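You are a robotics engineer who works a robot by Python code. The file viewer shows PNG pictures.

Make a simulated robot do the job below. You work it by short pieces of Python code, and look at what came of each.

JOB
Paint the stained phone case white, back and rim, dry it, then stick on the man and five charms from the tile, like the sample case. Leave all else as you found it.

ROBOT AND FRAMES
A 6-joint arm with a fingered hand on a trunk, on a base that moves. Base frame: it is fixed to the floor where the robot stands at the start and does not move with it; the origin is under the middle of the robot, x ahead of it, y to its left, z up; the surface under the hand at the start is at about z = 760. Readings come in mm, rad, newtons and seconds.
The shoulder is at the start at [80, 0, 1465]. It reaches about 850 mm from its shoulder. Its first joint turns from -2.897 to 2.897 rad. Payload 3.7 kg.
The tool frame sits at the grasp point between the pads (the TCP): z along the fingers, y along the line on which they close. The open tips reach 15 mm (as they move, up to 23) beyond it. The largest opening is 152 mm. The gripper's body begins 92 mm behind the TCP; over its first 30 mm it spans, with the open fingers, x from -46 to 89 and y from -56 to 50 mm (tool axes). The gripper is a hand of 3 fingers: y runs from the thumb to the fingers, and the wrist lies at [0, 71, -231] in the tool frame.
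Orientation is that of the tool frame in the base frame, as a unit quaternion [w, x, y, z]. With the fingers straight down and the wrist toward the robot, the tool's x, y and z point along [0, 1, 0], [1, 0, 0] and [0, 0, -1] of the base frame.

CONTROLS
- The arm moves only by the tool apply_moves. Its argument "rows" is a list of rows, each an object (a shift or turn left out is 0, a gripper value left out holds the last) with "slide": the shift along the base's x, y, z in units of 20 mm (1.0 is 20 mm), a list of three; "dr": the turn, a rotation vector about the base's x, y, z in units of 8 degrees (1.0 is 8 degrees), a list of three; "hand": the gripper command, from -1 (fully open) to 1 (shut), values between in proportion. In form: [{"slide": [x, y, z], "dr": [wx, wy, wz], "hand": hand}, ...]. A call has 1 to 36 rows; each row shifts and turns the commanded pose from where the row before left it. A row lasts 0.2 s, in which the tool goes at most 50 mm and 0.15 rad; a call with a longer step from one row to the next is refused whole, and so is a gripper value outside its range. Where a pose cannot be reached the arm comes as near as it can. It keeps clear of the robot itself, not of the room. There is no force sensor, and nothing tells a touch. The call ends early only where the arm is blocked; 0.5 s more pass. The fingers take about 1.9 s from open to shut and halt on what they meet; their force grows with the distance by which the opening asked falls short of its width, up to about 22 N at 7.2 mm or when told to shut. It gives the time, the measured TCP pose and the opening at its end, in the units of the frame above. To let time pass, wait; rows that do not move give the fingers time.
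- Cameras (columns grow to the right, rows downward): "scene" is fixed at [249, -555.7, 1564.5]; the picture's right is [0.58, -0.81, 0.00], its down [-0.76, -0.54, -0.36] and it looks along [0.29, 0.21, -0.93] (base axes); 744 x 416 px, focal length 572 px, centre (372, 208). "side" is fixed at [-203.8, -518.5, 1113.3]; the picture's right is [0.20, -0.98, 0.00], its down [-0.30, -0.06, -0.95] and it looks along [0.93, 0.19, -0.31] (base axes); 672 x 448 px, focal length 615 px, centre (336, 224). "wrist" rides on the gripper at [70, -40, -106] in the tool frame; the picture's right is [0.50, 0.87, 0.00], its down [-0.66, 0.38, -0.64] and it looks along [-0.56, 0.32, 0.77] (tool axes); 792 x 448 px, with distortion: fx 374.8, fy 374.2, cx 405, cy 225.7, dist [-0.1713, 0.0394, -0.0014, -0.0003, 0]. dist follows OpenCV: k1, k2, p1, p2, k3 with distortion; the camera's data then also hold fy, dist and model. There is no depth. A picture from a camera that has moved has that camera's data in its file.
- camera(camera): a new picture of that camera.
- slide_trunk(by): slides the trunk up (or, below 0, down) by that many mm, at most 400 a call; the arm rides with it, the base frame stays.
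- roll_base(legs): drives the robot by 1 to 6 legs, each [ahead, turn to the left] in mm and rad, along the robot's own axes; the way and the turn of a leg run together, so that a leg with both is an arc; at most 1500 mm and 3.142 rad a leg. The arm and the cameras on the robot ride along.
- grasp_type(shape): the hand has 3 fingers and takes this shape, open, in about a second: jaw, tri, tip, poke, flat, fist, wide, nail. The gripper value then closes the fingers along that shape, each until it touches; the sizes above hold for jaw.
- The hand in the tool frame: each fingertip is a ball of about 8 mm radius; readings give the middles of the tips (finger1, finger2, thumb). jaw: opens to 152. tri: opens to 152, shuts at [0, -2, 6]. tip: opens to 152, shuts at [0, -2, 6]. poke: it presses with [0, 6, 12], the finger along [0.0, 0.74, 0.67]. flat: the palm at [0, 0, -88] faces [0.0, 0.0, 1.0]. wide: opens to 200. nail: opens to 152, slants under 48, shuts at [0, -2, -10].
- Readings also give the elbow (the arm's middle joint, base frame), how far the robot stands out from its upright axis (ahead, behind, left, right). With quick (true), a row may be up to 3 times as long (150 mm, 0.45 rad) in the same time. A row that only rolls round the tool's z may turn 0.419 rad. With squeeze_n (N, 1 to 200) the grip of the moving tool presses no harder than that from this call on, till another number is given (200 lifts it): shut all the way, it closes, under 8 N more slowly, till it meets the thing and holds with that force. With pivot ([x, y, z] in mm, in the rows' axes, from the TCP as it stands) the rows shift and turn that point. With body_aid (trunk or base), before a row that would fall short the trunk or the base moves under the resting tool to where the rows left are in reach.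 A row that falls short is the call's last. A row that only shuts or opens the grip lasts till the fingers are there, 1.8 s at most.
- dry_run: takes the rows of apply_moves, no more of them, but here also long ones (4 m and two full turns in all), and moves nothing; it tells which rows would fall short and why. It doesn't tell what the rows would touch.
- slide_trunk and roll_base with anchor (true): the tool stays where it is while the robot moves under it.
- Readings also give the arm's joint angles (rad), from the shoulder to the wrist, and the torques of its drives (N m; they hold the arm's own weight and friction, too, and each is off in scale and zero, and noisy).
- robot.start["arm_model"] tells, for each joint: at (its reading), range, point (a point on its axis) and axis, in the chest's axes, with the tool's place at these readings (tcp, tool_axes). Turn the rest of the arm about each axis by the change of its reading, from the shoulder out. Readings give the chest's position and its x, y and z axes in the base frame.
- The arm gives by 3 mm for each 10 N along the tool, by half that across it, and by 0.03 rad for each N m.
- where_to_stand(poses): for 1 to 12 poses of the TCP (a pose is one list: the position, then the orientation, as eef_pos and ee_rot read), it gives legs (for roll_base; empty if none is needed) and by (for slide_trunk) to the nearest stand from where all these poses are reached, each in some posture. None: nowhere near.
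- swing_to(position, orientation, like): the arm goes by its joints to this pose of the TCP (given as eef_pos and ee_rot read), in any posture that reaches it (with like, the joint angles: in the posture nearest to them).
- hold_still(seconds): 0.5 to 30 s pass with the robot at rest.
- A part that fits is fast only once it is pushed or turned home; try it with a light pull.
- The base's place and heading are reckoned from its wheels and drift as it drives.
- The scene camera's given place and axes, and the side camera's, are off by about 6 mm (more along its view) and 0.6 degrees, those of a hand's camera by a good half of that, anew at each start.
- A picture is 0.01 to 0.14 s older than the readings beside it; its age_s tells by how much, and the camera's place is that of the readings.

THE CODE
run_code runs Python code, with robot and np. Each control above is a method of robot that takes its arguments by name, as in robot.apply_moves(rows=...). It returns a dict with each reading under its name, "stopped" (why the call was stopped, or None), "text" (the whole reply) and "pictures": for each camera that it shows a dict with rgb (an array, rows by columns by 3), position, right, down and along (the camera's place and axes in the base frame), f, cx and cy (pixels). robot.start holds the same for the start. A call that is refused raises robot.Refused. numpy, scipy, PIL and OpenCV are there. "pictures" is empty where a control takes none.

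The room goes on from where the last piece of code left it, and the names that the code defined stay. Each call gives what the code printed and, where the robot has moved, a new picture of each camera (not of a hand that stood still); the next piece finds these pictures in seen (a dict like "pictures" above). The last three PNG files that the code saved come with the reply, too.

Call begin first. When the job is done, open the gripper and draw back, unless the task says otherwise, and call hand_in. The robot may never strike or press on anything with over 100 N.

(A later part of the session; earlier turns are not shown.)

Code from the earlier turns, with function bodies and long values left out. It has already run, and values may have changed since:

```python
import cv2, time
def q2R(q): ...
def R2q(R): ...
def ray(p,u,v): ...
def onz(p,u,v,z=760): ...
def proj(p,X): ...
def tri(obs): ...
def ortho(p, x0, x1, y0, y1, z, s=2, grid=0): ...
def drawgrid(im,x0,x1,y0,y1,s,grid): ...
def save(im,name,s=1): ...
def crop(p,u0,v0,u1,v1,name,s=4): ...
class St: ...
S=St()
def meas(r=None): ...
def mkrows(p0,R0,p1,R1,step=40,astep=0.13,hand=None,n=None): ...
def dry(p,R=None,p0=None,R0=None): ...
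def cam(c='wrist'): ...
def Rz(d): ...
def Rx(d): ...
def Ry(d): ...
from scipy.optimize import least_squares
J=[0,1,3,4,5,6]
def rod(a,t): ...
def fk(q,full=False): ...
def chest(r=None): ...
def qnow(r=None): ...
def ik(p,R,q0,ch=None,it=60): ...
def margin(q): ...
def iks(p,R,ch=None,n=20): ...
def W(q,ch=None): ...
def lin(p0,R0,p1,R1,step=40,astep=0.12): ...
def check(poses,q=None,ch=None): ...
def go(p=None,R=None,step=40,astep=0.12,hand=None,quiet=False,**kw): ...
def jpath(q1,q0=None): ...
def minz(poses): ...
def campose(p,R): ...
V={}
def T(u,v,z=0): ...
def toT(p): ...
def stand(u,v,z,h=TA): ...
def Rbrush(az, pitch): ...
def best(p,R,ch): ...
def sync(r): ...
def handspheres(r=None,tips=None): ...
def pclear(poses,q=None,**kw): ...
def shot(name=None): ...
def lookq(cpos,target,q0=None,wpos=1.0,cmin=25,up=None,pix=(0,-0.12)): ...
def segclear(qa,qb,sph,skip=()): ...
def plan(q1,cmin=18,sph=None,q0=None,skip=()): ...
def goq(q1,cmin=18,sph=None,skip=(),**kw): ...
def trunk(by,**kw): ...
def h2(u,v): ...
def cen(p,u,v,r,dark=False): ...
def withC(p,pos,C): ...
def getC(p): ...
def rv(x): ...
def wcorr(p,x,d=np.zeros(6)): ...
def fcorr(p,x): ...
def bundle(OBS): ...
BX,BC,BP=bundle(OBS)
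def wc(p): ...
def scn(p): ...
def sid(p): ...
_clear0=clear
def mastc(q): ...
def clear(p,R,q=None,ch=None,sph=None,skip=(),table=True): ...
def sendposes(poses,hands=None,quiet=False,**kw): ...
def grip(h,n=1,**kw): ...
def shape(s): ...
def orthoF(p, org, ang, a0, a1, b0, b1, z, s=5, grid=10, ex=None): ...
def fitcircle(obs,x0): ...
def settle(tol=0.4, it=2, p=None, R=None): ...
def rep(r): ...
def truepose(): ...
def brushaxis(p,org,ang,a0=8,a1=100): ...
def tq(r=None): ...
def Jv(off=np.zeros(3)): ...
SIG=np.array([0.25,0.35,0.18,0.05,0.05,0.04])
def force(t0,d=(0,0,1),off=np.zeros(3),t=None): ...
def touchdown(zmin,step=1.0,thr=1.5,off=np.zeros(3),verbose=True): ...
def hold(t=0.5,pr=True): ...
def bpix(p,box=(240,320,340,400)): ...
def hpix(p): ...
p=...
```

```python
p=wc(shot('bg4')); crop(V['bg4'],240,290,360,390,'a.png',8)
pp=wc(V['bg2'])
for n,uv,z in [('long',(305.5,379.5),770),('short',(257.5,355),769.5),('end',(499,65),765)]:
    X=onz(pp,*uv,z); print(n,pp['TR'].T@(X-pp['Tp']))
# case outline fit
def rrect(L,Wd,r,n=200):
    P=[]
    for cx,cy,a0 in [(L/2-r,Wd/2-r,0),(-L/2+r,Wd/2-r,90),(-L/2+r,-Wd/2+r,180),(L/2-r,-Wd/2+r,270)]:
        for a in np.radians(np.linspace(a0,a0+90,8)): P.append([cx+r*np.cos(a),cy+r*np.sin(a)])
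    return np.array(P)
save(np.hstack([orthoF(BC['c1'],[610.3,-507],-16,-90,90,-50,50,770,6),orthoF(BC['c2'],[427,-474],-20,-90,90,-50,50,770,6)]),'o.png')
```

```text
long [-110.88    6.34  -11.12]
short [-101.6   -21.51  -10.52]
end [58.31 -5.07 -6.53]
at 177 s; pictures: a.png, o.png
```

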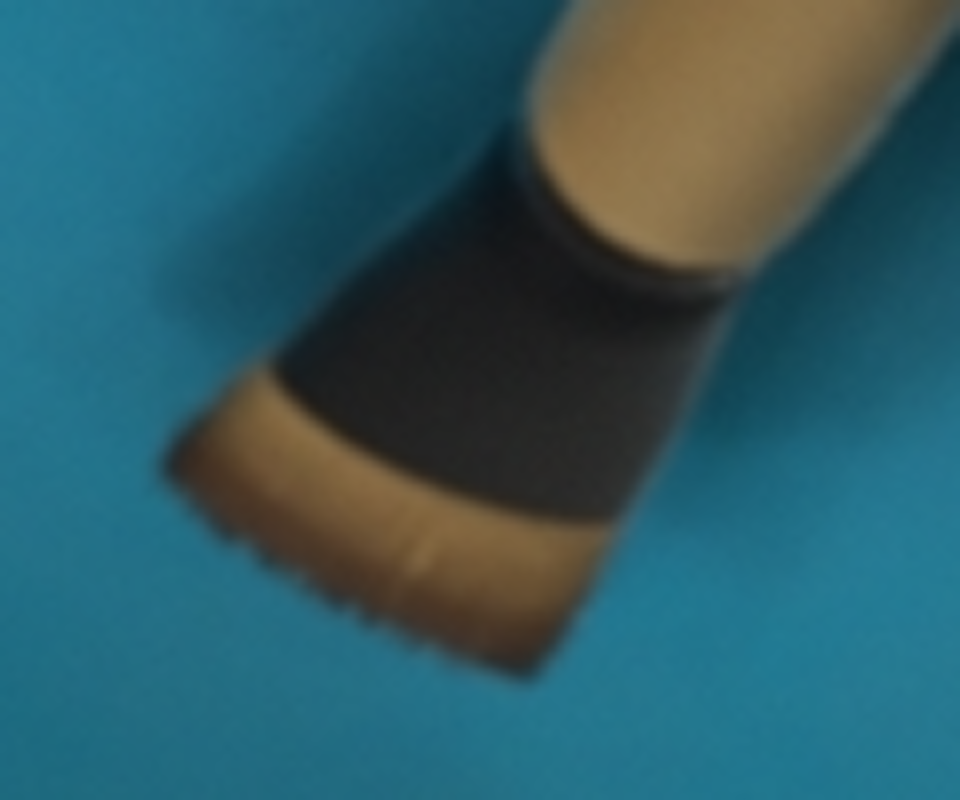

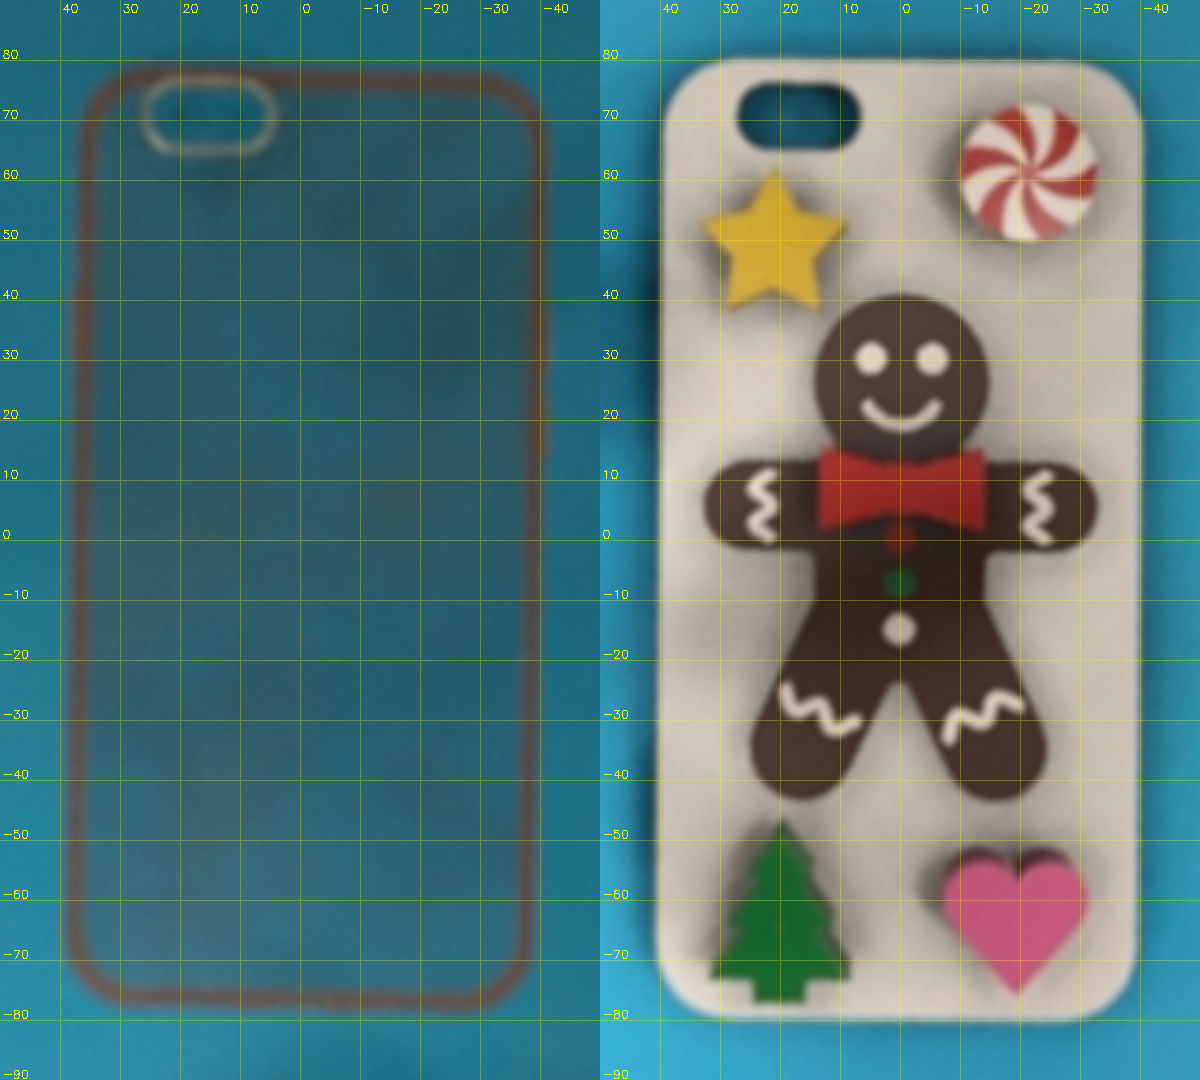

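```python
def nailspheres(rt=(12,12,18)):
    L=[]
    for d,r in zip([(0.866,0.5),(-0.866,0.5),(0,-1)],rt):
        d=np.array(d); pip=52+r*0.45
        path=[(r,-10,9),(r+10,-11,9),(r+20,-12,10),((r+20+pip)/2,-25,9),(pip,-38,11),(pip*0.67+13,-55,11),(pip*0.33+25,-72,11),(38,-88,11)]
        for rr,z,s in path: L.append([*(d*rr),z,s])
    L+=[[0,0,-118,54],[0,20,-160,46],[0,45,-200,44],[0,71,-231,48],[82,-47,-116,24],[62,-36,-125,18]]
    return np.array(L,float)
SPH_N=nailspheres()
SPH_B=np.vstack([SPH_N,[[55,-5,-7,6],[30,-5,-7,6],[-30,-6,-9,8],[-55,-6,-9,8],[-75,-7,-10,12],[-95,-7,-10,14]]])
CO=np.array([610.0,-508.1,0]); CA=-16.95
def CF(a,b,z): return CO+Rz(CA)@np.array([a,b,z],float)
TIP=np.array([-105.5,-7.5,-10.5])
def bpose(tip,R): return np.array(tip,float)-R@TIP,R
go([S.p[0],S.p[1],800],step=15)
Rp=Rbrush(CA,60); pt,_=bpose(CF(0,0,830),Rp)
print(iks(pt,Rp,n=10))
q1=best(pt,Rp,chest()); qs=plan(q1,cmin=20,sph=SPH_B); print(qs)
```

```text
t 178.0 cmd [ 553.8  -330.54  800.  ] err [-2.1  -0.66 -0.9 ] aerr [-0.14 -0.08 -0.  ] fk [-0.59 -0.57 -1.09] gap 13.6 tq [0.44, 13.78, -0.08, 4.21, -0.51, -0.23, -0.04]
[array([ 0.3 ,  0.32,  1.34,  1.1 , -1.2 ,  0.63])]
[array([-0.05,  0.51,  1.22,  0.23, -1.66, -0.21]), array([ 0.3 ,  0.32,  1.34,  1.1 , -1.2 ,  0.63])]
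at 178 s; pictures: scene, wrist, side
```

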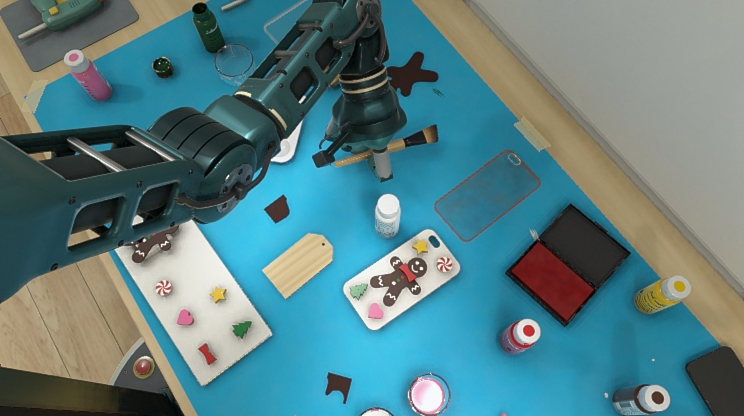

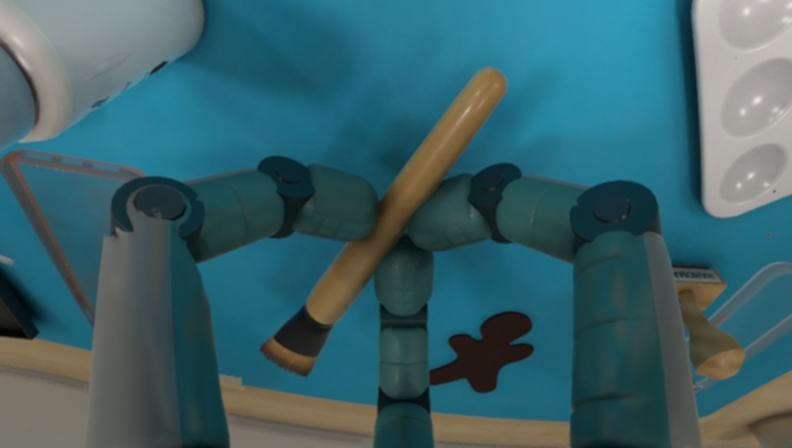

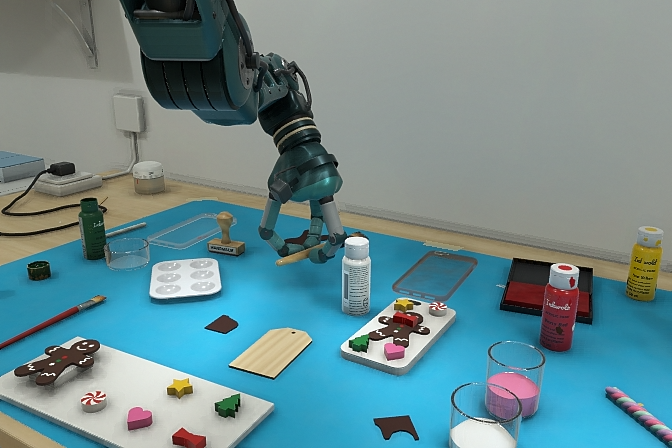

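```python
trunk(70)
ps=jpath(qs[0])+jpath(qs[1],qs[0]); print(pclear(ps,sph=SPH_B))
sendposes(ps); trunk(-70)
go(pt,Rp)
shot('h1'); V['h1s']=cam('side'); V['h1c']=cam('scene')
crop(V['h1s'],340,120,520,320,'s.png',5); crop(V['h1c'],400,90,600,260,'c.png',5)
print(bpix(V['h1']),hpix(V['h1']))
```

```text
trunk [58.2, -269.2, 1424.4] [553.3, -330.9, 868.9] None
(48.1, 'white', 20)
t 185.7 cmd [ 667.08 -532.13  986.01] err [ 0.02 -0.27  0.69] aerr [-0.03 -0.23 -0.32] fk [-0.21  1.72  0.02] gap 13.5 tq [0.21, 11.27, 0.0, 5.72, 0.74, 0.46, -0.25]
trunk [58.7, -269.8, 1357.3] [667.1, -533.3, 916.5] None
t 187.9 cmd [ 666.97 -533.3   916.12] err [ 0.43  1.1  -2.12] aerr [0.04 0.07 0.1 ] fk [-0.24  1.3  -1.71] gap 13.5 tq [0.83, 11.63, -0.01, 5.9, 0.73, 0.46, -0.19]
[ 299.1   355.83 1034.  ] [ 481.    103.41 4206.  ]
at 188 s; pictures: scene, wrist, side, s.png, c.png
```

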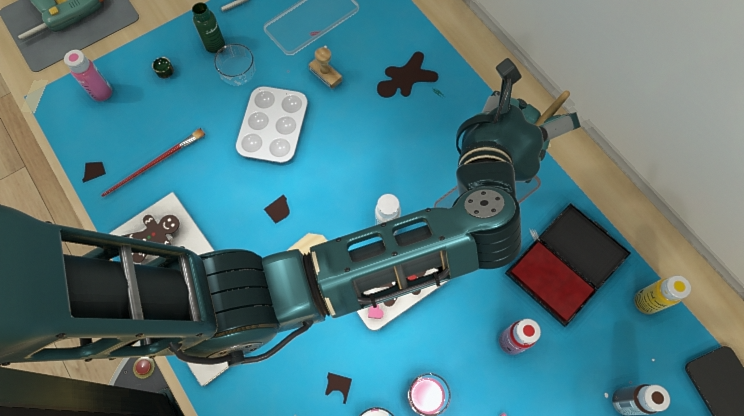

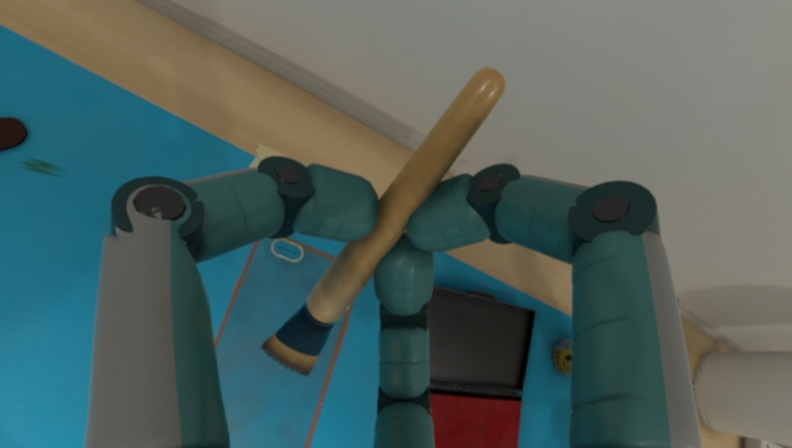

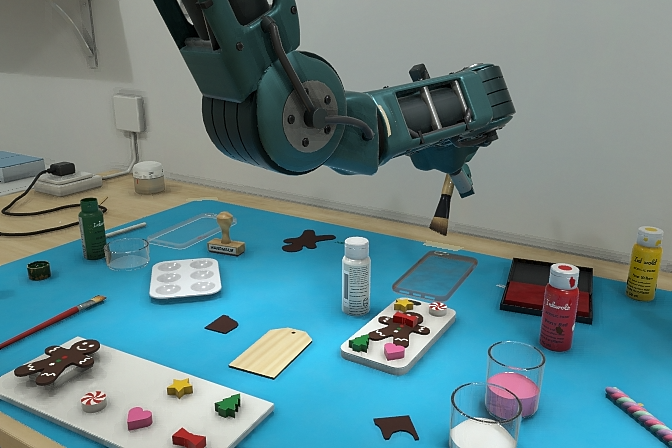

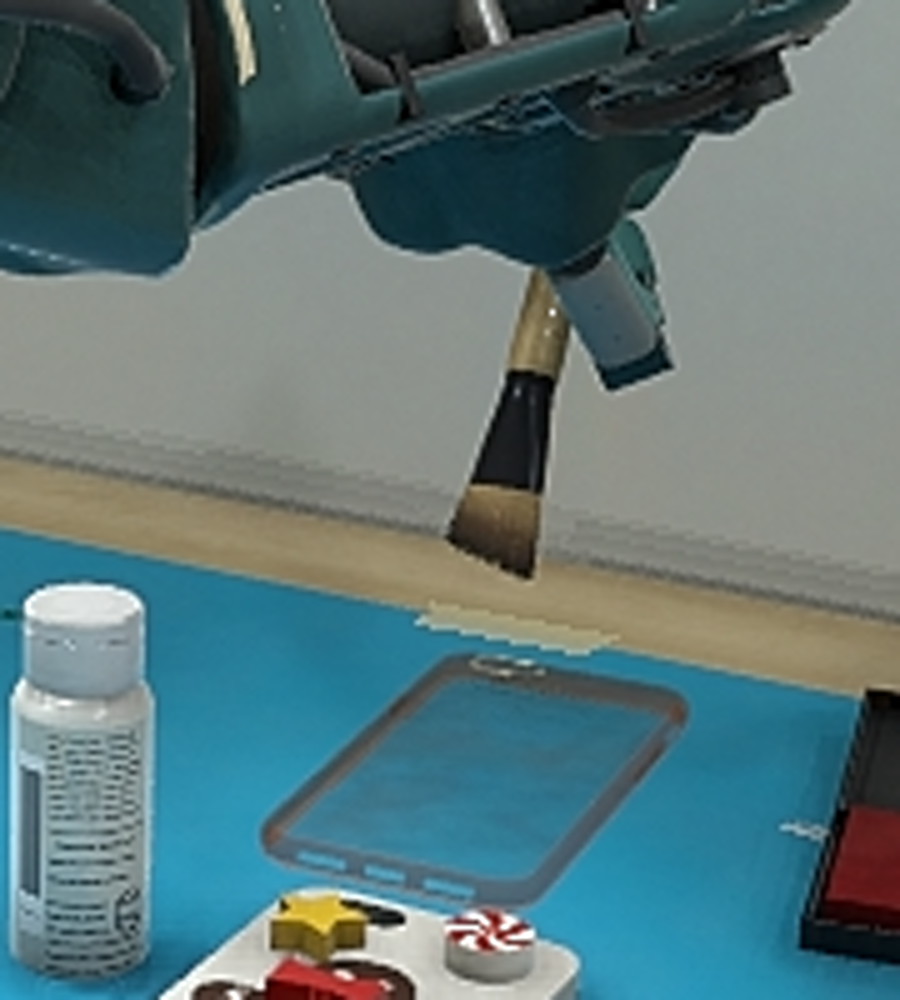

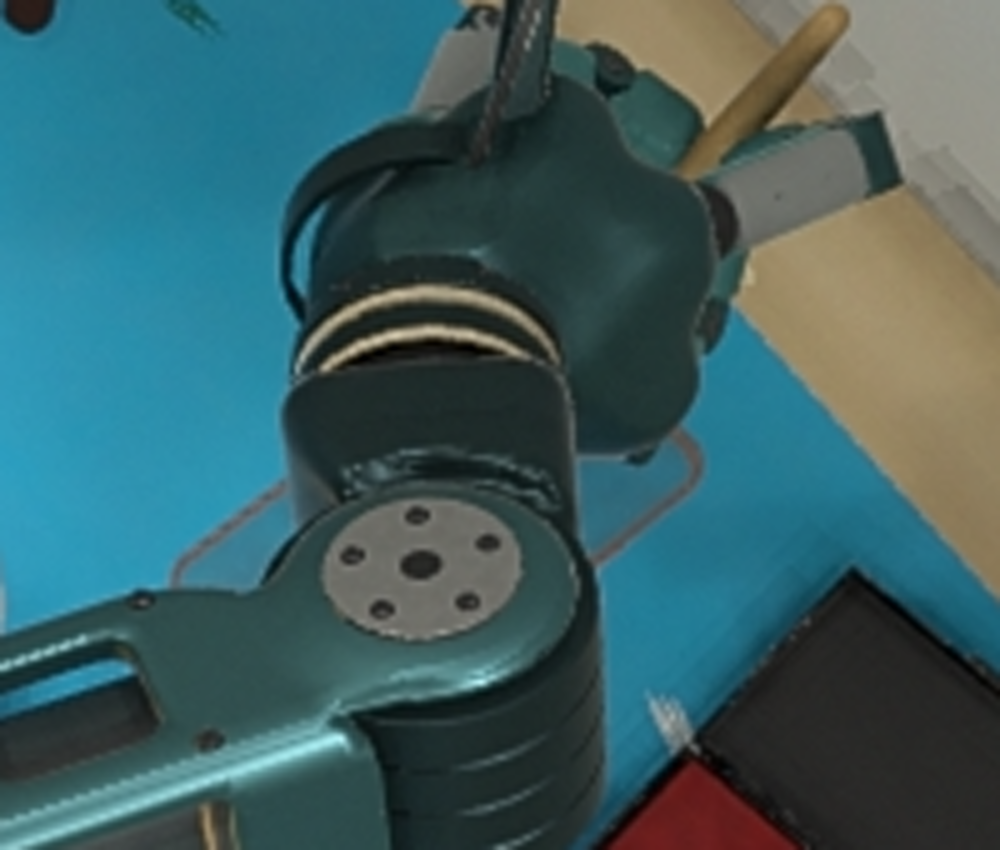

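```python
p=wc(V['h1']); s=sid(V['h1s']); crop(V['h1'],240,290,360,390,'a.png',8)
for n,a,b in [('long',(307.5,375.5),(446.2,235.2)),('short',(262,347.5),(429,227.4))]:
    X,e=tri([(p,*a),(s,*b)]); print(n,X,e,p['TR'].T@(X-p['Tp']),S.R.T@(X-S.p))
```

```text
long [ 604.76 -518.12  825.67] [0.2250352221053984, 0.06642518295524395] [-108.93    6.6    -9.6 ] [-110.29    3.61  -10.15]
short [ 619.11 -493.81  830.8 ] [0.7653239848243077, 0.271133382968566] [-101.22  -20.84   -6.3 ] [-102.53  -23.83   -6.96]
at 188 s; pictures: a.png
```

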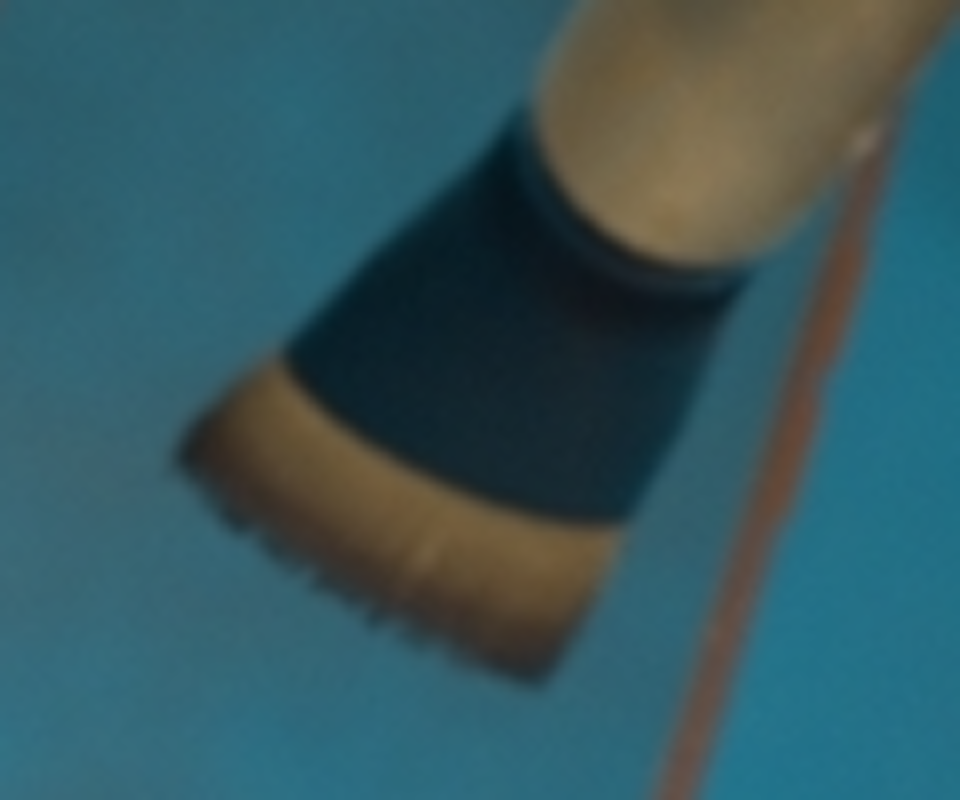

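```python
LONG=np.array([-108.9,6.6,-9.6]); SHORT=np.array([-101.2,-20.8,-6.8]); TIP=(LONG+SHORT)/2
def Rb(az,pitch,roll=-15.7): return Rbrush(az,pitch)@Rz(roll)
def tipnow(p): return p['Tp']+p['TR']@TIP
Rp=Rb(CA,60); print(Rp@(LONG-SHORT))
ps=lin(S.p,S.R,*bpose(CF(10,0,780),Rp),step=20); print(check(ps),pclear(ps,sph=SPH_N)); sendposes(ps)
ims=[];ims2=[]
for z in [776,774,772,770,768,766]:
    go(*bpose(CF(10,0,z),Rp),quiet=True); p=shot(); s=cam('side')
    print(z,'tip',tipnow(p),'fk',(lambda a:a[0]+a[1]@TIP)(W(qnow())),tq())
    ims.append(cv2.resize(p['rgb'][290:400,240:350],None,fx=2.4,fy=2.4,interpolation=cv2.INTER_CUBIC)); ims2.append(cv2.resize(s['rgb'][235:290,410:465],(264,264),interpolation=cv2.INTER_CUBIC))
save(np.vstack([np.hstack(ims),np.hstack(ims2)]),'a.png')
```

```text
[-10.62 -26.52   1.4 ]
(True, (0.8244276256186864, array([ 0.21,  0.35,  1.15,  0.98, -1.13,  0.38]))) (71.6, 'white', 24)
t 189.0 cmd [ 681.94 -507.45  865.15] err [ 1.06  0.65 -1.55] aerr [ 0.21 -0.26  0.22] fk [ 1.6   1.66 -1.56] gap 13.3 tq [0.92, 12.57, -0.02, 5.73, 0.65, 0.22, -0.16]
776 tip [ 621.06 -508.74  774.96] fk [ 619.82 -509.59  773.87] [ 0.56 12.81  5.24  0.81  0.4  -0.25]
774 tip [ 620.56 -508.4   772.02] fk [ 620.13 -509.66  772.13] [ 0.52 12.57  5.51  0.71  0.33 -0.21]
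772 tip [ 620.64 -508.98  770.82] fk [ 620.47 -509.93  770.79] [ 0.51 12.43  5.36  0.68  0.3  -0.17]
770 tip [ 619.64 -508.69  769.42] fk [ 620.41 -510.11  770.39] [ 0.75 11.08  5.04  0.46  0.09 -0.05]
768 tip [ 620.6  -507.99  767.56] fk [ 619.63 -509.71  767.77] [ 0.16 10.37  4.16  0.45  0.15 -0.02]
766 tip [ 620.22 -508.63  765.97] fk [ 620.07 -510.22  766.88] [ 0.69  9.75  3.67  0.2  -0.11  0.16]
at 193 s; pictures: scene, wrist, side, a.png
```

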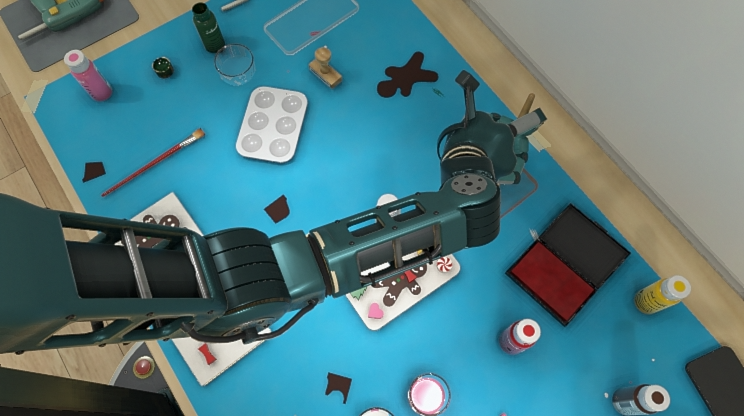

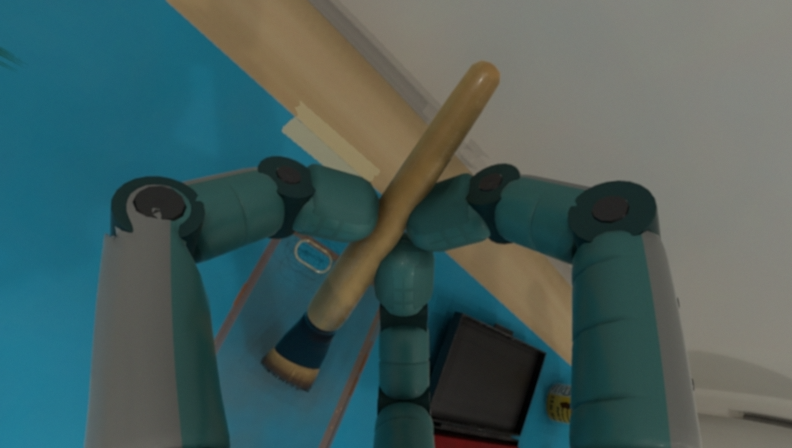

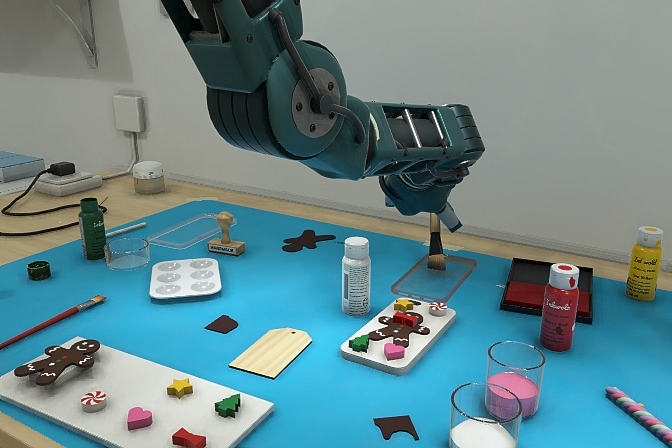

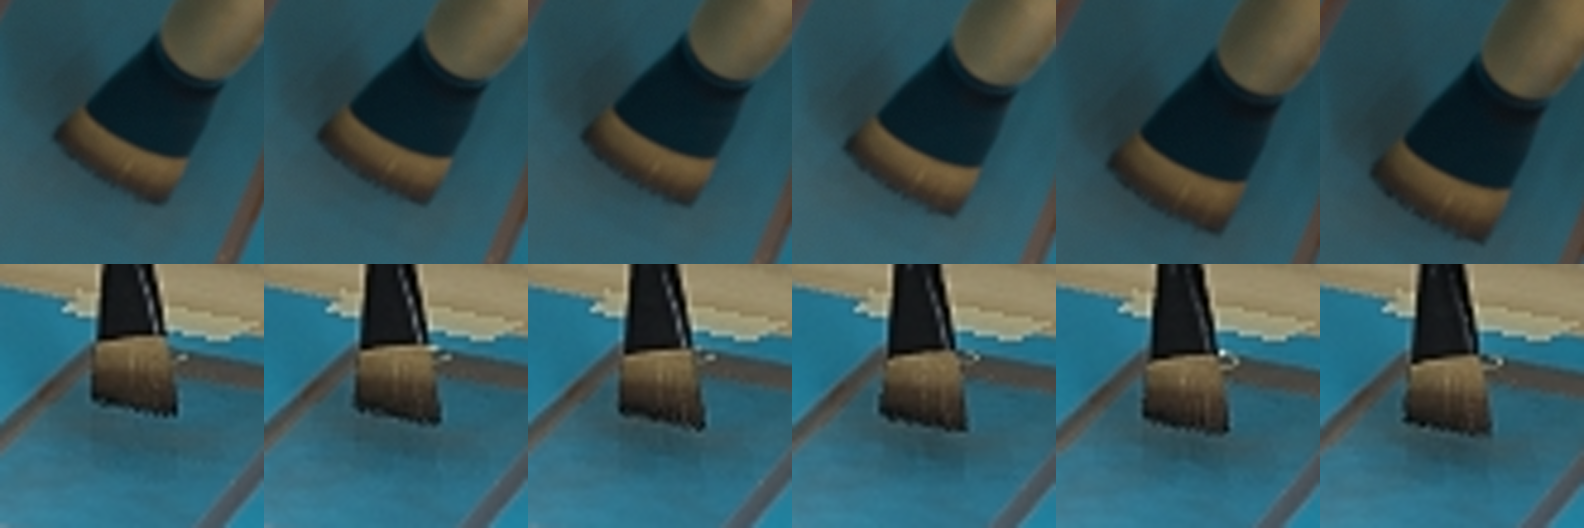

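```python
go(*bpose(CF(10,0,800),Rp),step=10); hold(0.5)
shot('h2'); V['h2s']=cam('side')
save(np.hstack([cv2.resize(V['h2']['rgb'][300:400,240:340],None,fx=8,fy=8,interpolation=cv2.INTER_CUBIC),cv2.resize(V['h2s']['rgb'][220:270,410:460],None,fx=16,fy=16,interpolation=cv2.INTER_CUBIC)]),'a.png')
```

```text
t 194.6 cmd [ 681.94 -507.45  885.15] err [-2.04  0.95 -1.05] aerr [0.05 0.15 0.06] fk [-1.12  1.87 -2.2 ] gap 13.4 tq [0.38, 11.73, -0.06, 5.44, 0.74, 0.4, -0.22]
hold 195.1 13.4 [[9.1, 5.3, -10.8], [-9.9, 5.4, -11.7], [0.8, -18.2, -10.2]] [679.9, -506.3, 883.8] [0.5, 12.05, -0.02, 5.41, 0.73, 0.41, -0.21]
at 195 s; pictures: scene, wrist, side, a.png
```

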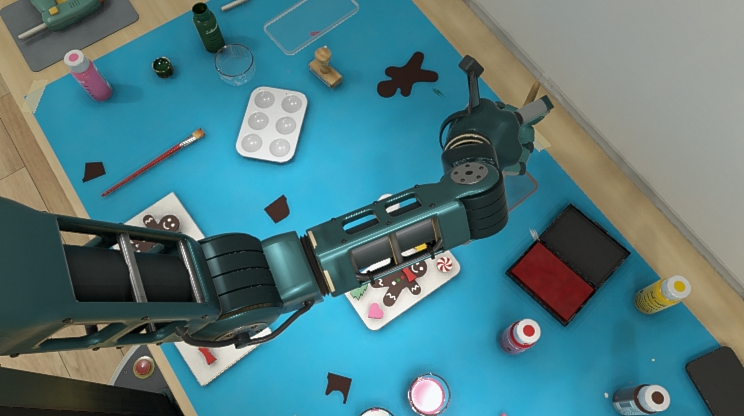

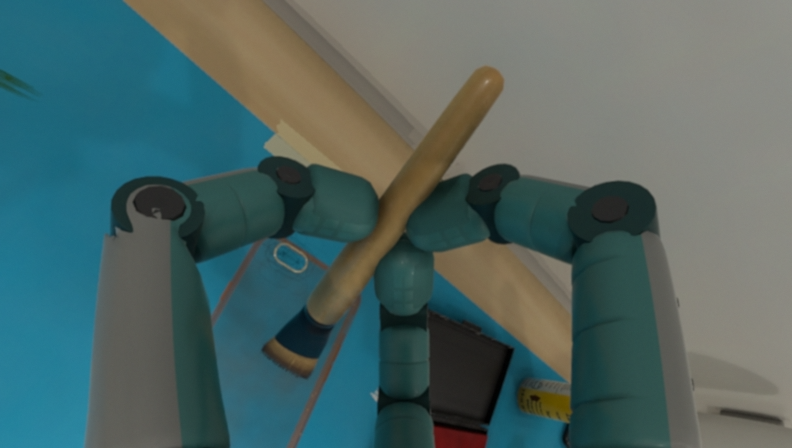

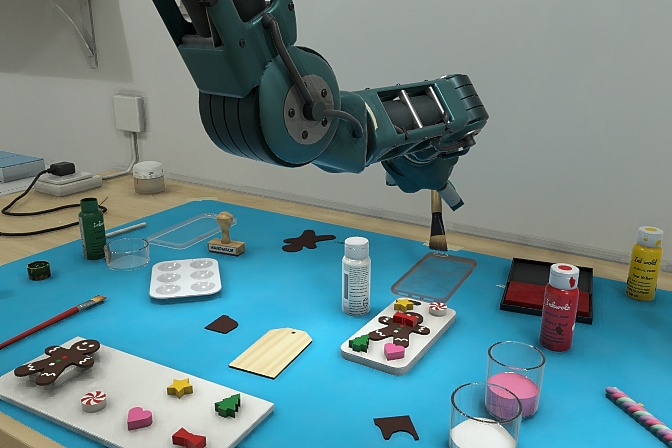

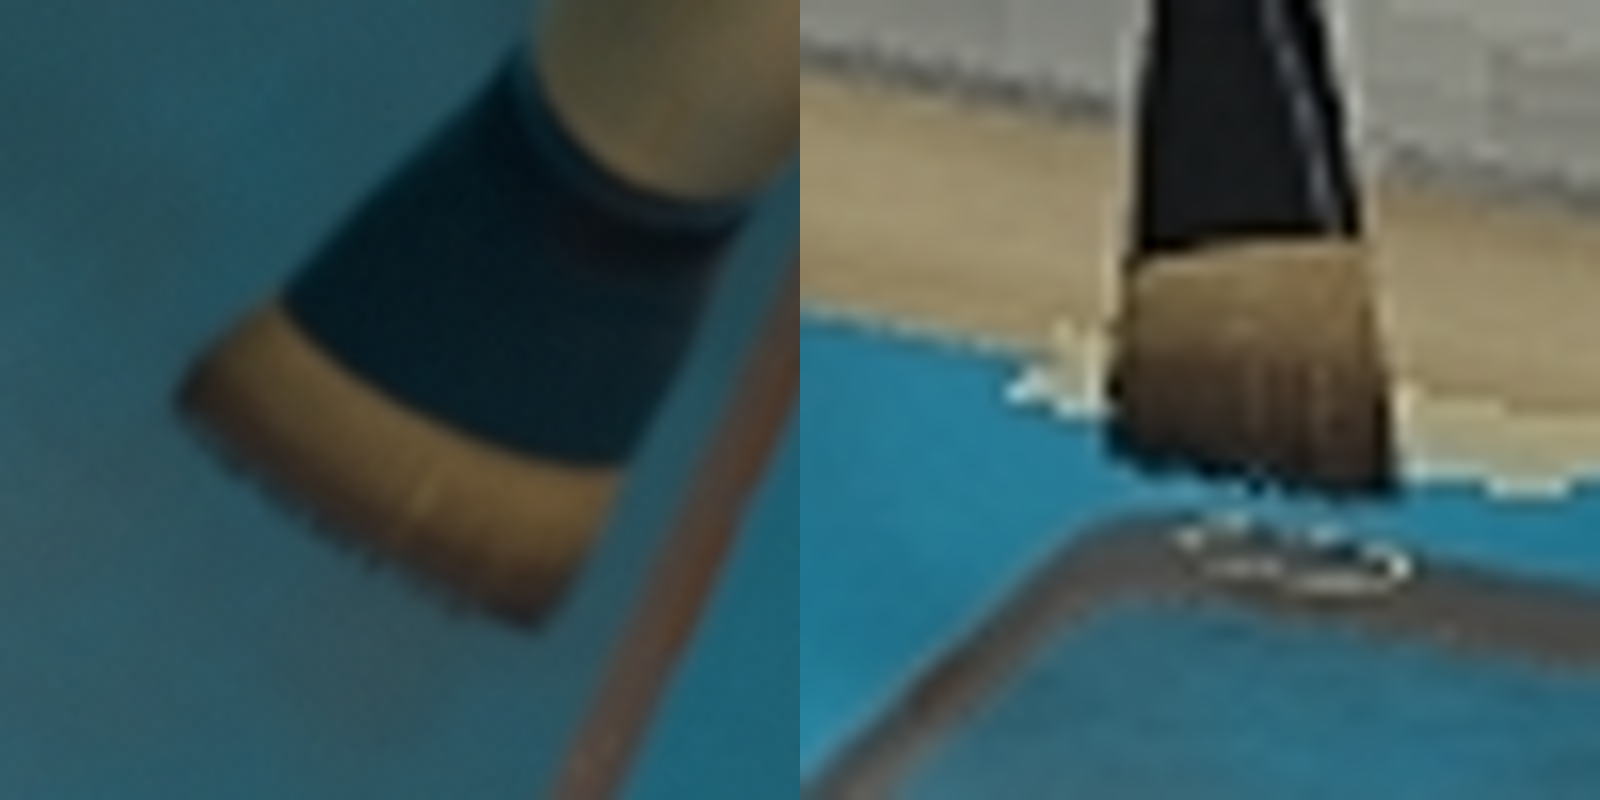

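```python
def cs(x,y,u0,v0,s): return (u0+(x+.5)/s-.5, v0+(y+.5)/s-.5)
p=wc(V['h2']); s=sid(V['h2s'])
for n,a,b in [('long',cs(541,631,240,300,8),cs(1396-800,496,410,220,16)),('short',cs(173,400,240,300,8),cs(1106-800,455,410,220,16))]:
    X,e=tri([(p,*a),(s,*b)]); print(n,X,e,p['TR'].T@(X-p['Tp']),S.R.T@(X-S.p))
def tippath(way,step=30,astep=0.1,start=True):
    # way: list of (tip,R); interpolates the brush tip linearly
    out=[]; t0,R0=(S.p+S.R@TIP,S.R) if start else way[0]
    for t,R in way:
        out+=[bpose(a,B) for a,B in lin(np.array(t0,float),R0,t,R,step,astep)]; t0,R0=np.array(t,float),R
    return out
Rd=Rb(-62,75)
toglass=[(np.array([525,-568,850.]),Rb(-25,62)),(np.array([420,-565,850.]),Rb(-38,66)),(np.array([330,-535,850.]),Rb(-50,70)),(np.array([236.5,-560.5,845.]),Rd)]
ps=tippath([(CF(0,0,850),Rp)]+toglass); print(check(ps),pclear(ps,sph=SPH_B))
ps2=tippath([toglass[-1],(np.array([236.5,-560.5,767.]),Rd)],start=False,step=10); q=check(ps)[1][1]; print(check(ps2,q),pclear(ps2,q=q,sph=SPH_N))
print(Rd[:,0])
```

```text
long [ 612.82 -520.72  800.17] [0.8502148995769993, 0.3359813496390148] [-109.66    6.34  -11.05] [-109.69    3.28  -11.42]
short [ 624.28 -494.72  797.84] [0.8596039574809623, 0.31574698940760454] [-102.28  -20.89   -6.92] [-102.37  -23.97   -7.33]
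(True, (0.39284561070184365, array([ 1.41, -0.51,  2.13,  1.19, -1.44,  0.07]))) (-0.1, 'mast', 0)
(True, (0.4326737015812001, array([ 1.41, -0.46,  1.8 ,  1.23, -1.34, -0.2 ]))) (13.5, 'whiteg', 12)
[ 0.36 -0.09  0.93]
at 195 s; pictures: none, as the robot has not moved
```

```python
LONG=np.array([-109.5,6.4,-10.6]); SHORT=np.array([-102.0,-20.9,-7.2]); TIP=(LONG+SHORT)/2
q0=np.array([1.0,-0.3,1.8,1.2,-1.2,0.0])
for tip in [(236.5,-560.5,767),(236.5,-560.5,835),(330,-535,835),(420,-565,835),(525,-568,835)]:
    o=[]
    for az in [-85,-75,-65,-55,-45,-35,-25]:
        p,R=bpose(tip,Rb(az,72)); q,e=ik(p,R,q0)
        o.append(f'{az}:'+('--' if e>1e-3 else f'{q[4]:.2f}/m{mastc(q):.0f}/{_clear0(p,R,q,sph=SPH_N)[0]:.0f}'))
    print(tip,o)
q0=np.array([0.2,0.3,1.2,1.0,-1.1,0.4]); c0,cR=chest()
for z in [1300,1330,1355]:
  ch=(np.array([c0[0],c0[1],z]),cR)
  for az,pi in [(-17,60),(-17,75),(-17,90),(-30,60)]:
    o=[]
    for a,b in [(85,42),(85,-42),(-85,42),(-85,-42)]:
        p,R=bpose(CF(a,b,763),Rb(az,pi)); q,e=ik(p,R,q0,ch)
        o.append('--' if e>1e-3 else f'el{q[2]:.2f}/{q[4]:.2f}/{clear(p,R,q,ch,sph=SPH_N)[:2]}')
    print(z,az,pi,o)
```

```text
(236.5, -560.5, 767) ['-85:-0.44/m-28/15', '-75:-0.86/m13/15', '-65:-1.23/m41/15', '-55:-1.52/m54/15', '-45:-1.74/m61/15', '-35:-1.92/m63/15', '-25:--']
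(236.5, -560.5, 835) ['-85:-0.59/m-31/83', '-75:-0.96/m14/83', '-65:-1.32/m42/83', '-55:-1.62/m55/83', '-45:-1.85/m60/83', '-35:--', '-25:--']
(330, -535, 835) ['-85:-0.56/m-46/88', '-75:-0.48/m-57/87', '-65:-0.67/m-50/86', '-55:-1.00/m-26/84', '-45:-1.32/m1/84', '-35:-1.59/m23/83', '-25:-1.82/m40/83']
(420, -565, 835) ['-85:-0.65/m47/64', '-75:-0.56/m28/63', '-65:-0.61/m18/64', '-55:-0.79/m19/64', '-45:-1.04/m29/66', '-35:-1.29/m45/67', '-25:-1.52/m63/66']
(525, -568, 835) ['-85:-0.68/m146/87', '-75:-0.58/m124/82', '-65:-0.56/m108/79', '-55:-0.65/m98/79', '-45:-0.82/m97/80', '-35:-1.03/m104/81', '-25:-1.25/m116/81']
1300 -17 60 ["el0.91/-1.02/(49.8, 'wall')", "el0.72/-1.11/(46.7, 'wall')", "el1.75/-1.26/(-1.0, 'white')", "el1.65/-1.44/(26.7, 'white')"]
1300 -17 75 ["el1.06/-0.90/(38.8, 'white')", "el0.91/-1.05/(49.8, 'red')", "el1.75/-1.06/(-17.5, 'white')", "el1.65/-1.32/(14.9, 'white')"]
1300 -17 90 ["el0.98/-0.84/(-12.7, 'white')", "el0.81/-1.03/(18.3, 'red')", "el1.62/-0.97/(-26.2, 'white')", "el1.52/-1.28/(2.9, 'white')"]
1300 -30 60 ["el0.99/-0.82/(47.8, 'wall')", "el0.88/-0.92/(44.7, 'wall')", "el1.79/-1.04/(1.0, 'white')", "el1.72/-1.21/(22.0, 'white')"]
1330 -17 60 ["el0.70/-0.93/(49.8, 'wall')", "el0.35/-0.99/(46.7, 'wall')", "el1.64/-1.19/(-1.0, 'white')", "el1.53/-1.37/(26.7, 'white')"]
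1330 -17 75 ["el0.87/-0.85/(38.8, 'white')", "el0.67/-1.00/(49.8, 'red')", "el1.63/-1.01/(-17.5, 'white')", "el1.52/-1.27/(14.9, 'white')"]
1330 -17 90 ["el0.73/-0.85/(-12.7, 'white')", "el0.44/-1.05/(18.3, 'red')", "el1.48/-0.97/(-26.2, 'white')", "el1.37/-1.27/(2.9, 'white')"]
1330 -30 60 ["el0.81/-0.72/(47.8, 'wall')", "el0.66/-0.83/(44.7, 'wall')", "el1.68/-0.95/(1.0, 'white')", "el1.61/-1.14/(22.0, 'white')"]
1355 -17 60 ["el0.36/-0.83/(49.8, 'wall')", '--', "el1.54/-1.13/(-1.0, 'white')", "el1.43/-1.32/(26.7, 'white')"]
1355 -17 75 ["el0.64/-0.81/(38.9, 'white')", '--', "el1.51/-0.98/(-17.5, 'white')", "el1.40/-1.24/(14.9, 'white')"]
1355 -17 90 ['--', '--', "el1.34/-0.97/(-26.2, 'white')", "el1.22/-1.26/(2.9, 'white')"]
1355 -30 60 ["el0.59/-0.64/(47.8, 'wall')", '--', "el1.58/-0.88/(1.0, 'white')", "el1.50/-1.08/(22.0, 'white')"]
at 195 s; pictures: none, as the robot has not moved
```

```python
go(*bpose(CF(0,0,865),Rp),step=25); trunk(-30)
Rd=Rb(-55,75)
toglass=[(np.array([525,-568,835.]),Rb(-20,62)),(np.array([420,-565,835.]),Rb(-27,65)),(np.array([330,-540,835.]),Rb(-35,68)),(np.array([236.5,-560.5,835.]),Rd)]
ps=tippath(toglass); print(check(ps),pclear(ps,sph=SPH_B))
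assert check(ps)[0] and pclear(ps,sph=SPH_B)[0]>8
sendposes(ps); p=shot('d0'); print(tipnow(p))
```

```text
t 196.2 cmd [ 673.31 -504.78  950.41] err [-0.01  1.18 -1.01] aerr [-0.01  0.26  0.14] fk [ 0.12  3.08 -1.14] gap 13.3 tq [0.53, 12.05, -0.02, 5.31, 0.78, 0.66, -0.24]
trunk [57.2, -269.8, 1325.5] [673.4, -502.8, 921.3] None
(True, (0.34503459395712555, array([ 1.48, -0.45,  2.19,  1.2 , -1.66,  0.1 ]))) (20.3, 'whiteg', 35)
t 201.0 cmd [ 274.56 -577.13  932.93] err [-2.06  1.43 -3.43] aerr [-0.   -0.25 -0.07] fk [-1.62  0.84 -2.63] gap 13.4 tq [1.06, 0.38, -0.01, 5.35, 0.92, 0.13, -0.2]
[ 236.41 -558.38  831.53]
at 201 s; pictures: scene, wrist, side
```

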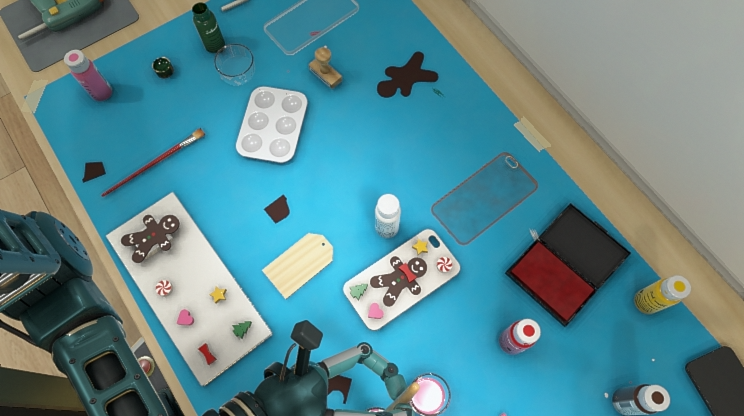

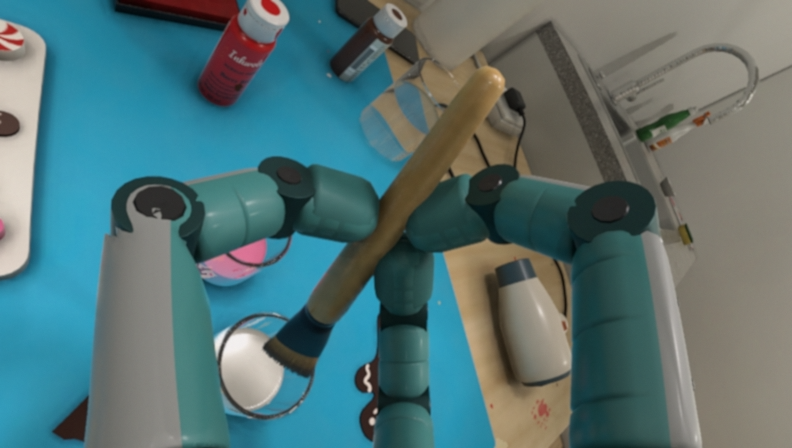

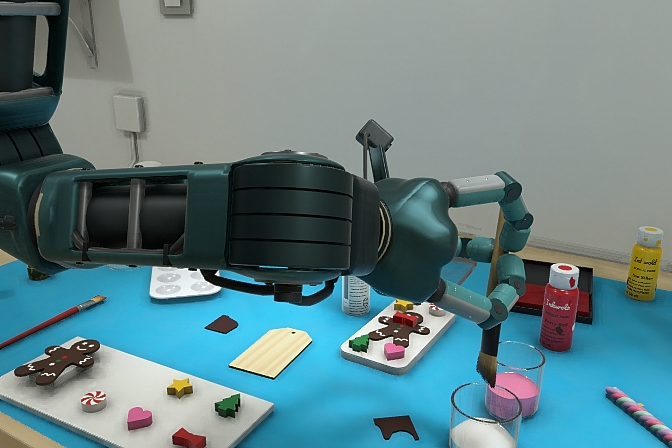

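```python
def poseest():
    p=shot(); pm,Rm=meas(); pf,Rf=W(qnow())
    return (2*p['Tp']+pm+pf)/4,p['TR'],p
def recenter(g=1.0):
    pe,Re,p=poseest(); d=pe-S.p; S.p=S.p+g*d; print('recenter',d); return p
def tipgo(t,R=None,step=20,quiet=True,**kw):
    R=S.R if R is None else R
    ps=tippath([(np.array(t,float),R)],step=step); ok,i=check(ps)
    if not ok: raise RuntimeError(f'plan {i}')
    return sendposes(ps,quiet=quiet,**kw)
recenter(0.8)
DIP=np.array([231.5,-559.3])
tipgo([*DIP,820]); tipgo([*DIP,785],step=12); t0=tq(); print(t0,tipnow(shot()))
ims=[]
for z in [777,773,769.5]:
    tipgo([*DIP,z]); p=shot(); print(z,tipnow(p),tq()); ims.append(p['rgb'][280:430,200:380])
hold(0.6)
tipgo([*DIP,800],step=10); p=shot(); ims.append(p['rgb'][280:430,200:380])
save(np.hstack(ims),'a.png',2.2)
```

```text
recenter [-1.15  1.42 -3.21]
[ 0.2   0.05  5.27  0.94  0.03 -0.17] [ 233.08 -558.85  786.4 ]
777 [ 233.49 -559.22  776.87] [ 0.53  0.66  5.26  0.96  0.   -0.17]
773 [ 231.1  -557.66  773.92] [ 0.49  0.7   5.2   1.01  0.01 -0.18]
769.5 [ 232.22 -558.46  770.22] [ 0.46  0.72  5.17  0.99  0.01 -0.18]
hold 205.7 13.4 [[9.1, 5.3, -10.8], [-8.7, 5.1, -11.1], [0.8, -18.2, -10.2]] [269.1, -576.6, 869.5] [0.47, 0.43, -0.04, 4.98, 1.02, 0.02, -0.21]
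at 207 s; pictures: scene, wrist, side, a.png
```

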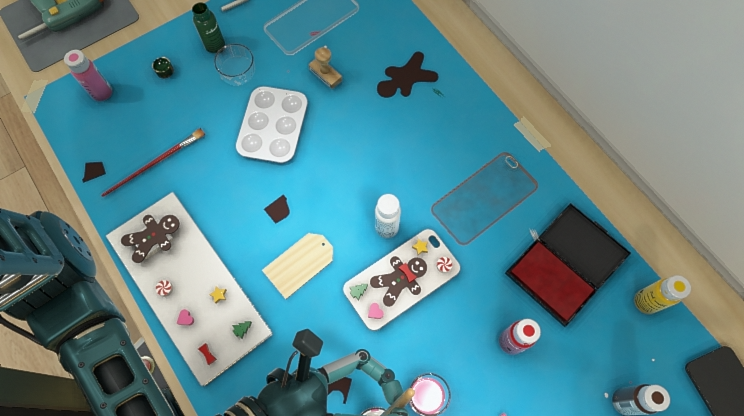

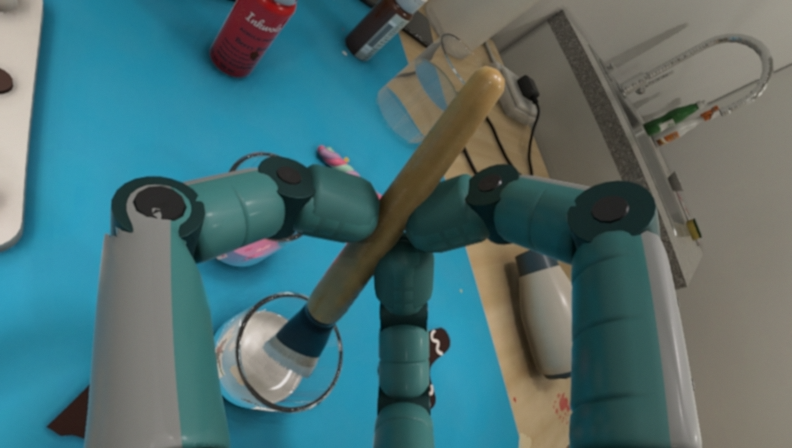

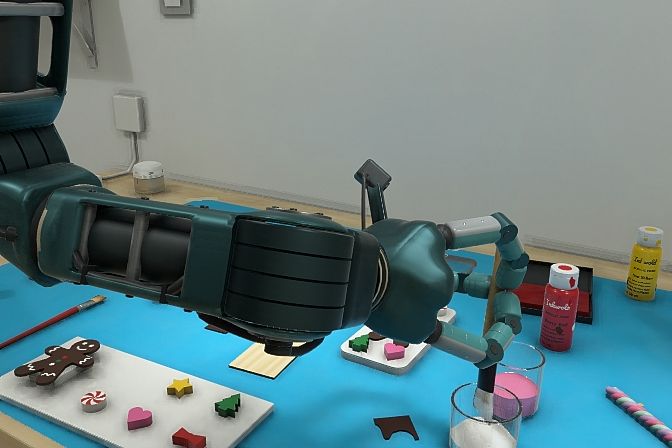

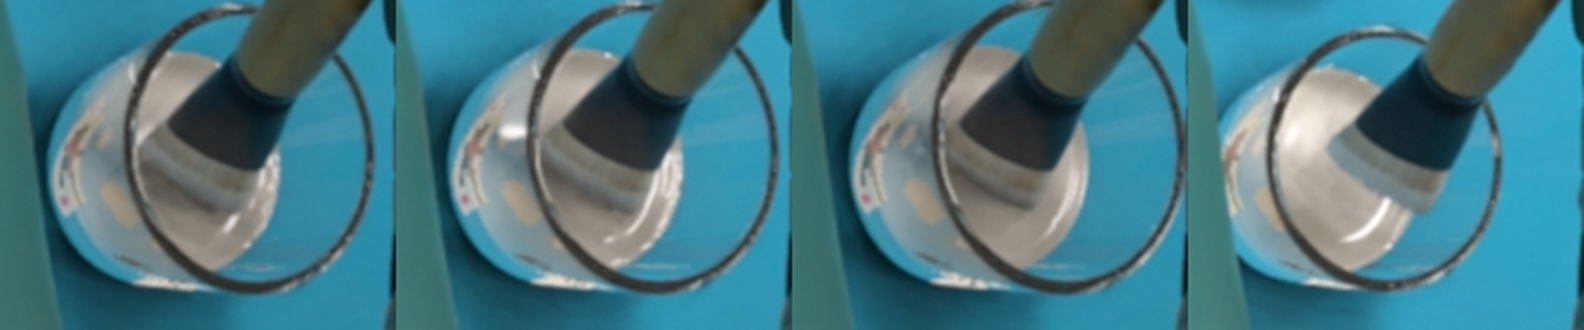

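```python
from scipy.ndimage import map_coordinates, gaussian_filter1d
def outline(L=158,Wd=78,r=11,ds=4):
    P=[];N=[]
    for a in np.arange(-L/2+r,L/2-r+.1,ds): P+=[[a,Wd/2],[a,-Wd/2]];N+=[[0,1],[0,-1]]
    for b in np.arange(-Wd/2+r,Wd/2-r+.1,ds/2): P+=[[L/2,b],[-L/2,b]];N+=[[1,0],[-1,0]]
    for sx in(1,-1):
        for sy in (1,-1):
            for t in (22,45,68):
                n=np.array([sx*np.cos(np.radians(t)),sy*np.sin(np.radians(t))]); P.append(np.array([sx*(L/2-r),sy*(Wd/2-r)])+r*n);N.append(n)
    return np.array(P,float),np.array(N,float)
def fitcase(p,o,ang,rngs=(8,4,2.5),pr=True):
    im=p['rgb'].astype(float); F=(im[...,2]-im[...,0])/(im[...,2]+im[...,0]+10)
    P,N=outline(); o=np.array(o[:2],float)
    for rg in rngs:
        A=Rz(ang)[:2,:2]; Pw=o+P@A.T; Nw=N@A.T
        zz=np.where(((Pw-p['position'][:2])*Nw).sum(1)>0,769.5,760.5)
        t=np.arange(-rg,rg+.01,0.25); rows=[]
        for i in range(len(P)):
            X=np.c_[Pw[i]+t[:,None]*Nw[i],np.full(len(t),zz[i])]; uv=proj(p,X)
            if uv.min()<1 or uv[:,0].max()>im.shape[1]-2 or uv[:,1].max()>im.shape[0]-2: continue
            f=map_coordinates(F,[uv[:,1],uv[:,0]],order=1); g=gaussian_filter1d(f,2,order=1,mode='nearest'); k=g.argmax()
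            if 0<k<len(t)-1 and g[k]>0.008 and f[-1]>0.3:
                rr=Pw[i]-o; rows.append([Nw[i,0],Nw[i,1],(-rr[1]*Nw[i,0]+rr[0]*Nw[i,1])*np.pi/180,1,t[k]])
        rows=np.array(rows)
        s=least_squares(lambda x:np.r_[rows[:,:4]@x-rows[:,4],x[3]*1.0],np.zeros(4),loss='cauchy',f_scale=0.6)
        o=o+s.x[:2]; ang+=s.x[2]
    if pr: print('case',o,round(ang,2),'grow',round(s.x[3],2),'n',len(rows),'mad',round(np.median(np.abs(s.fun)),2))
    return np.r_[o,0],ang
for k in ['c1','c4','scene0']: fitcase(BC[k],CO,CA)
CO,CA=fitcase(scn(cam('scene')),CO,CA)
Rp=Rb(CA,60)
def fromglass(tend,Rend):
    ps=tippath([(np.array([*DIP,835.]),Rd)]+toglass[::-1][1:]+[(np.array([tend[0],tend[1],815]),Rend),(tend,Rend)])
    ok,i=check(ps); c=pclear(ps,sph=SPH_N); assert ok and c[0]>8,(i,c)
    sendposes(ps)
fromglass(CF(-40,-5,785),Rp); p=recenter(0.7)
```

```text
case [ 610.19 -508.06] -17.06 grow 0.01 n 140 mad 0.3
case [ 608.94 -508.33] -17.14 grow -0.17 n 136 mad 0.18
case [ 609.26 -507.54] -17.06 grow 0.61 n 140 mad 0.57
case [ 603.05 -506.61] -16.89 grow 0.71 n 140 mad 0.51
t 211.1 cmd [ 626.62 -496.38  870.41] err [ 0.08 -0.72 -0.31] aerr [ 0.07 -0.28 -0.06] fk [-0.92 -0.15 -0.58] gap 13.3 tq [0.85, 9.46, -0.03, 5.88, 0.75, 0.37, -0.16]
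recenter [ 0.71  0.22 -0.63]
at 211 s; pictures: scene, wrist, side
```

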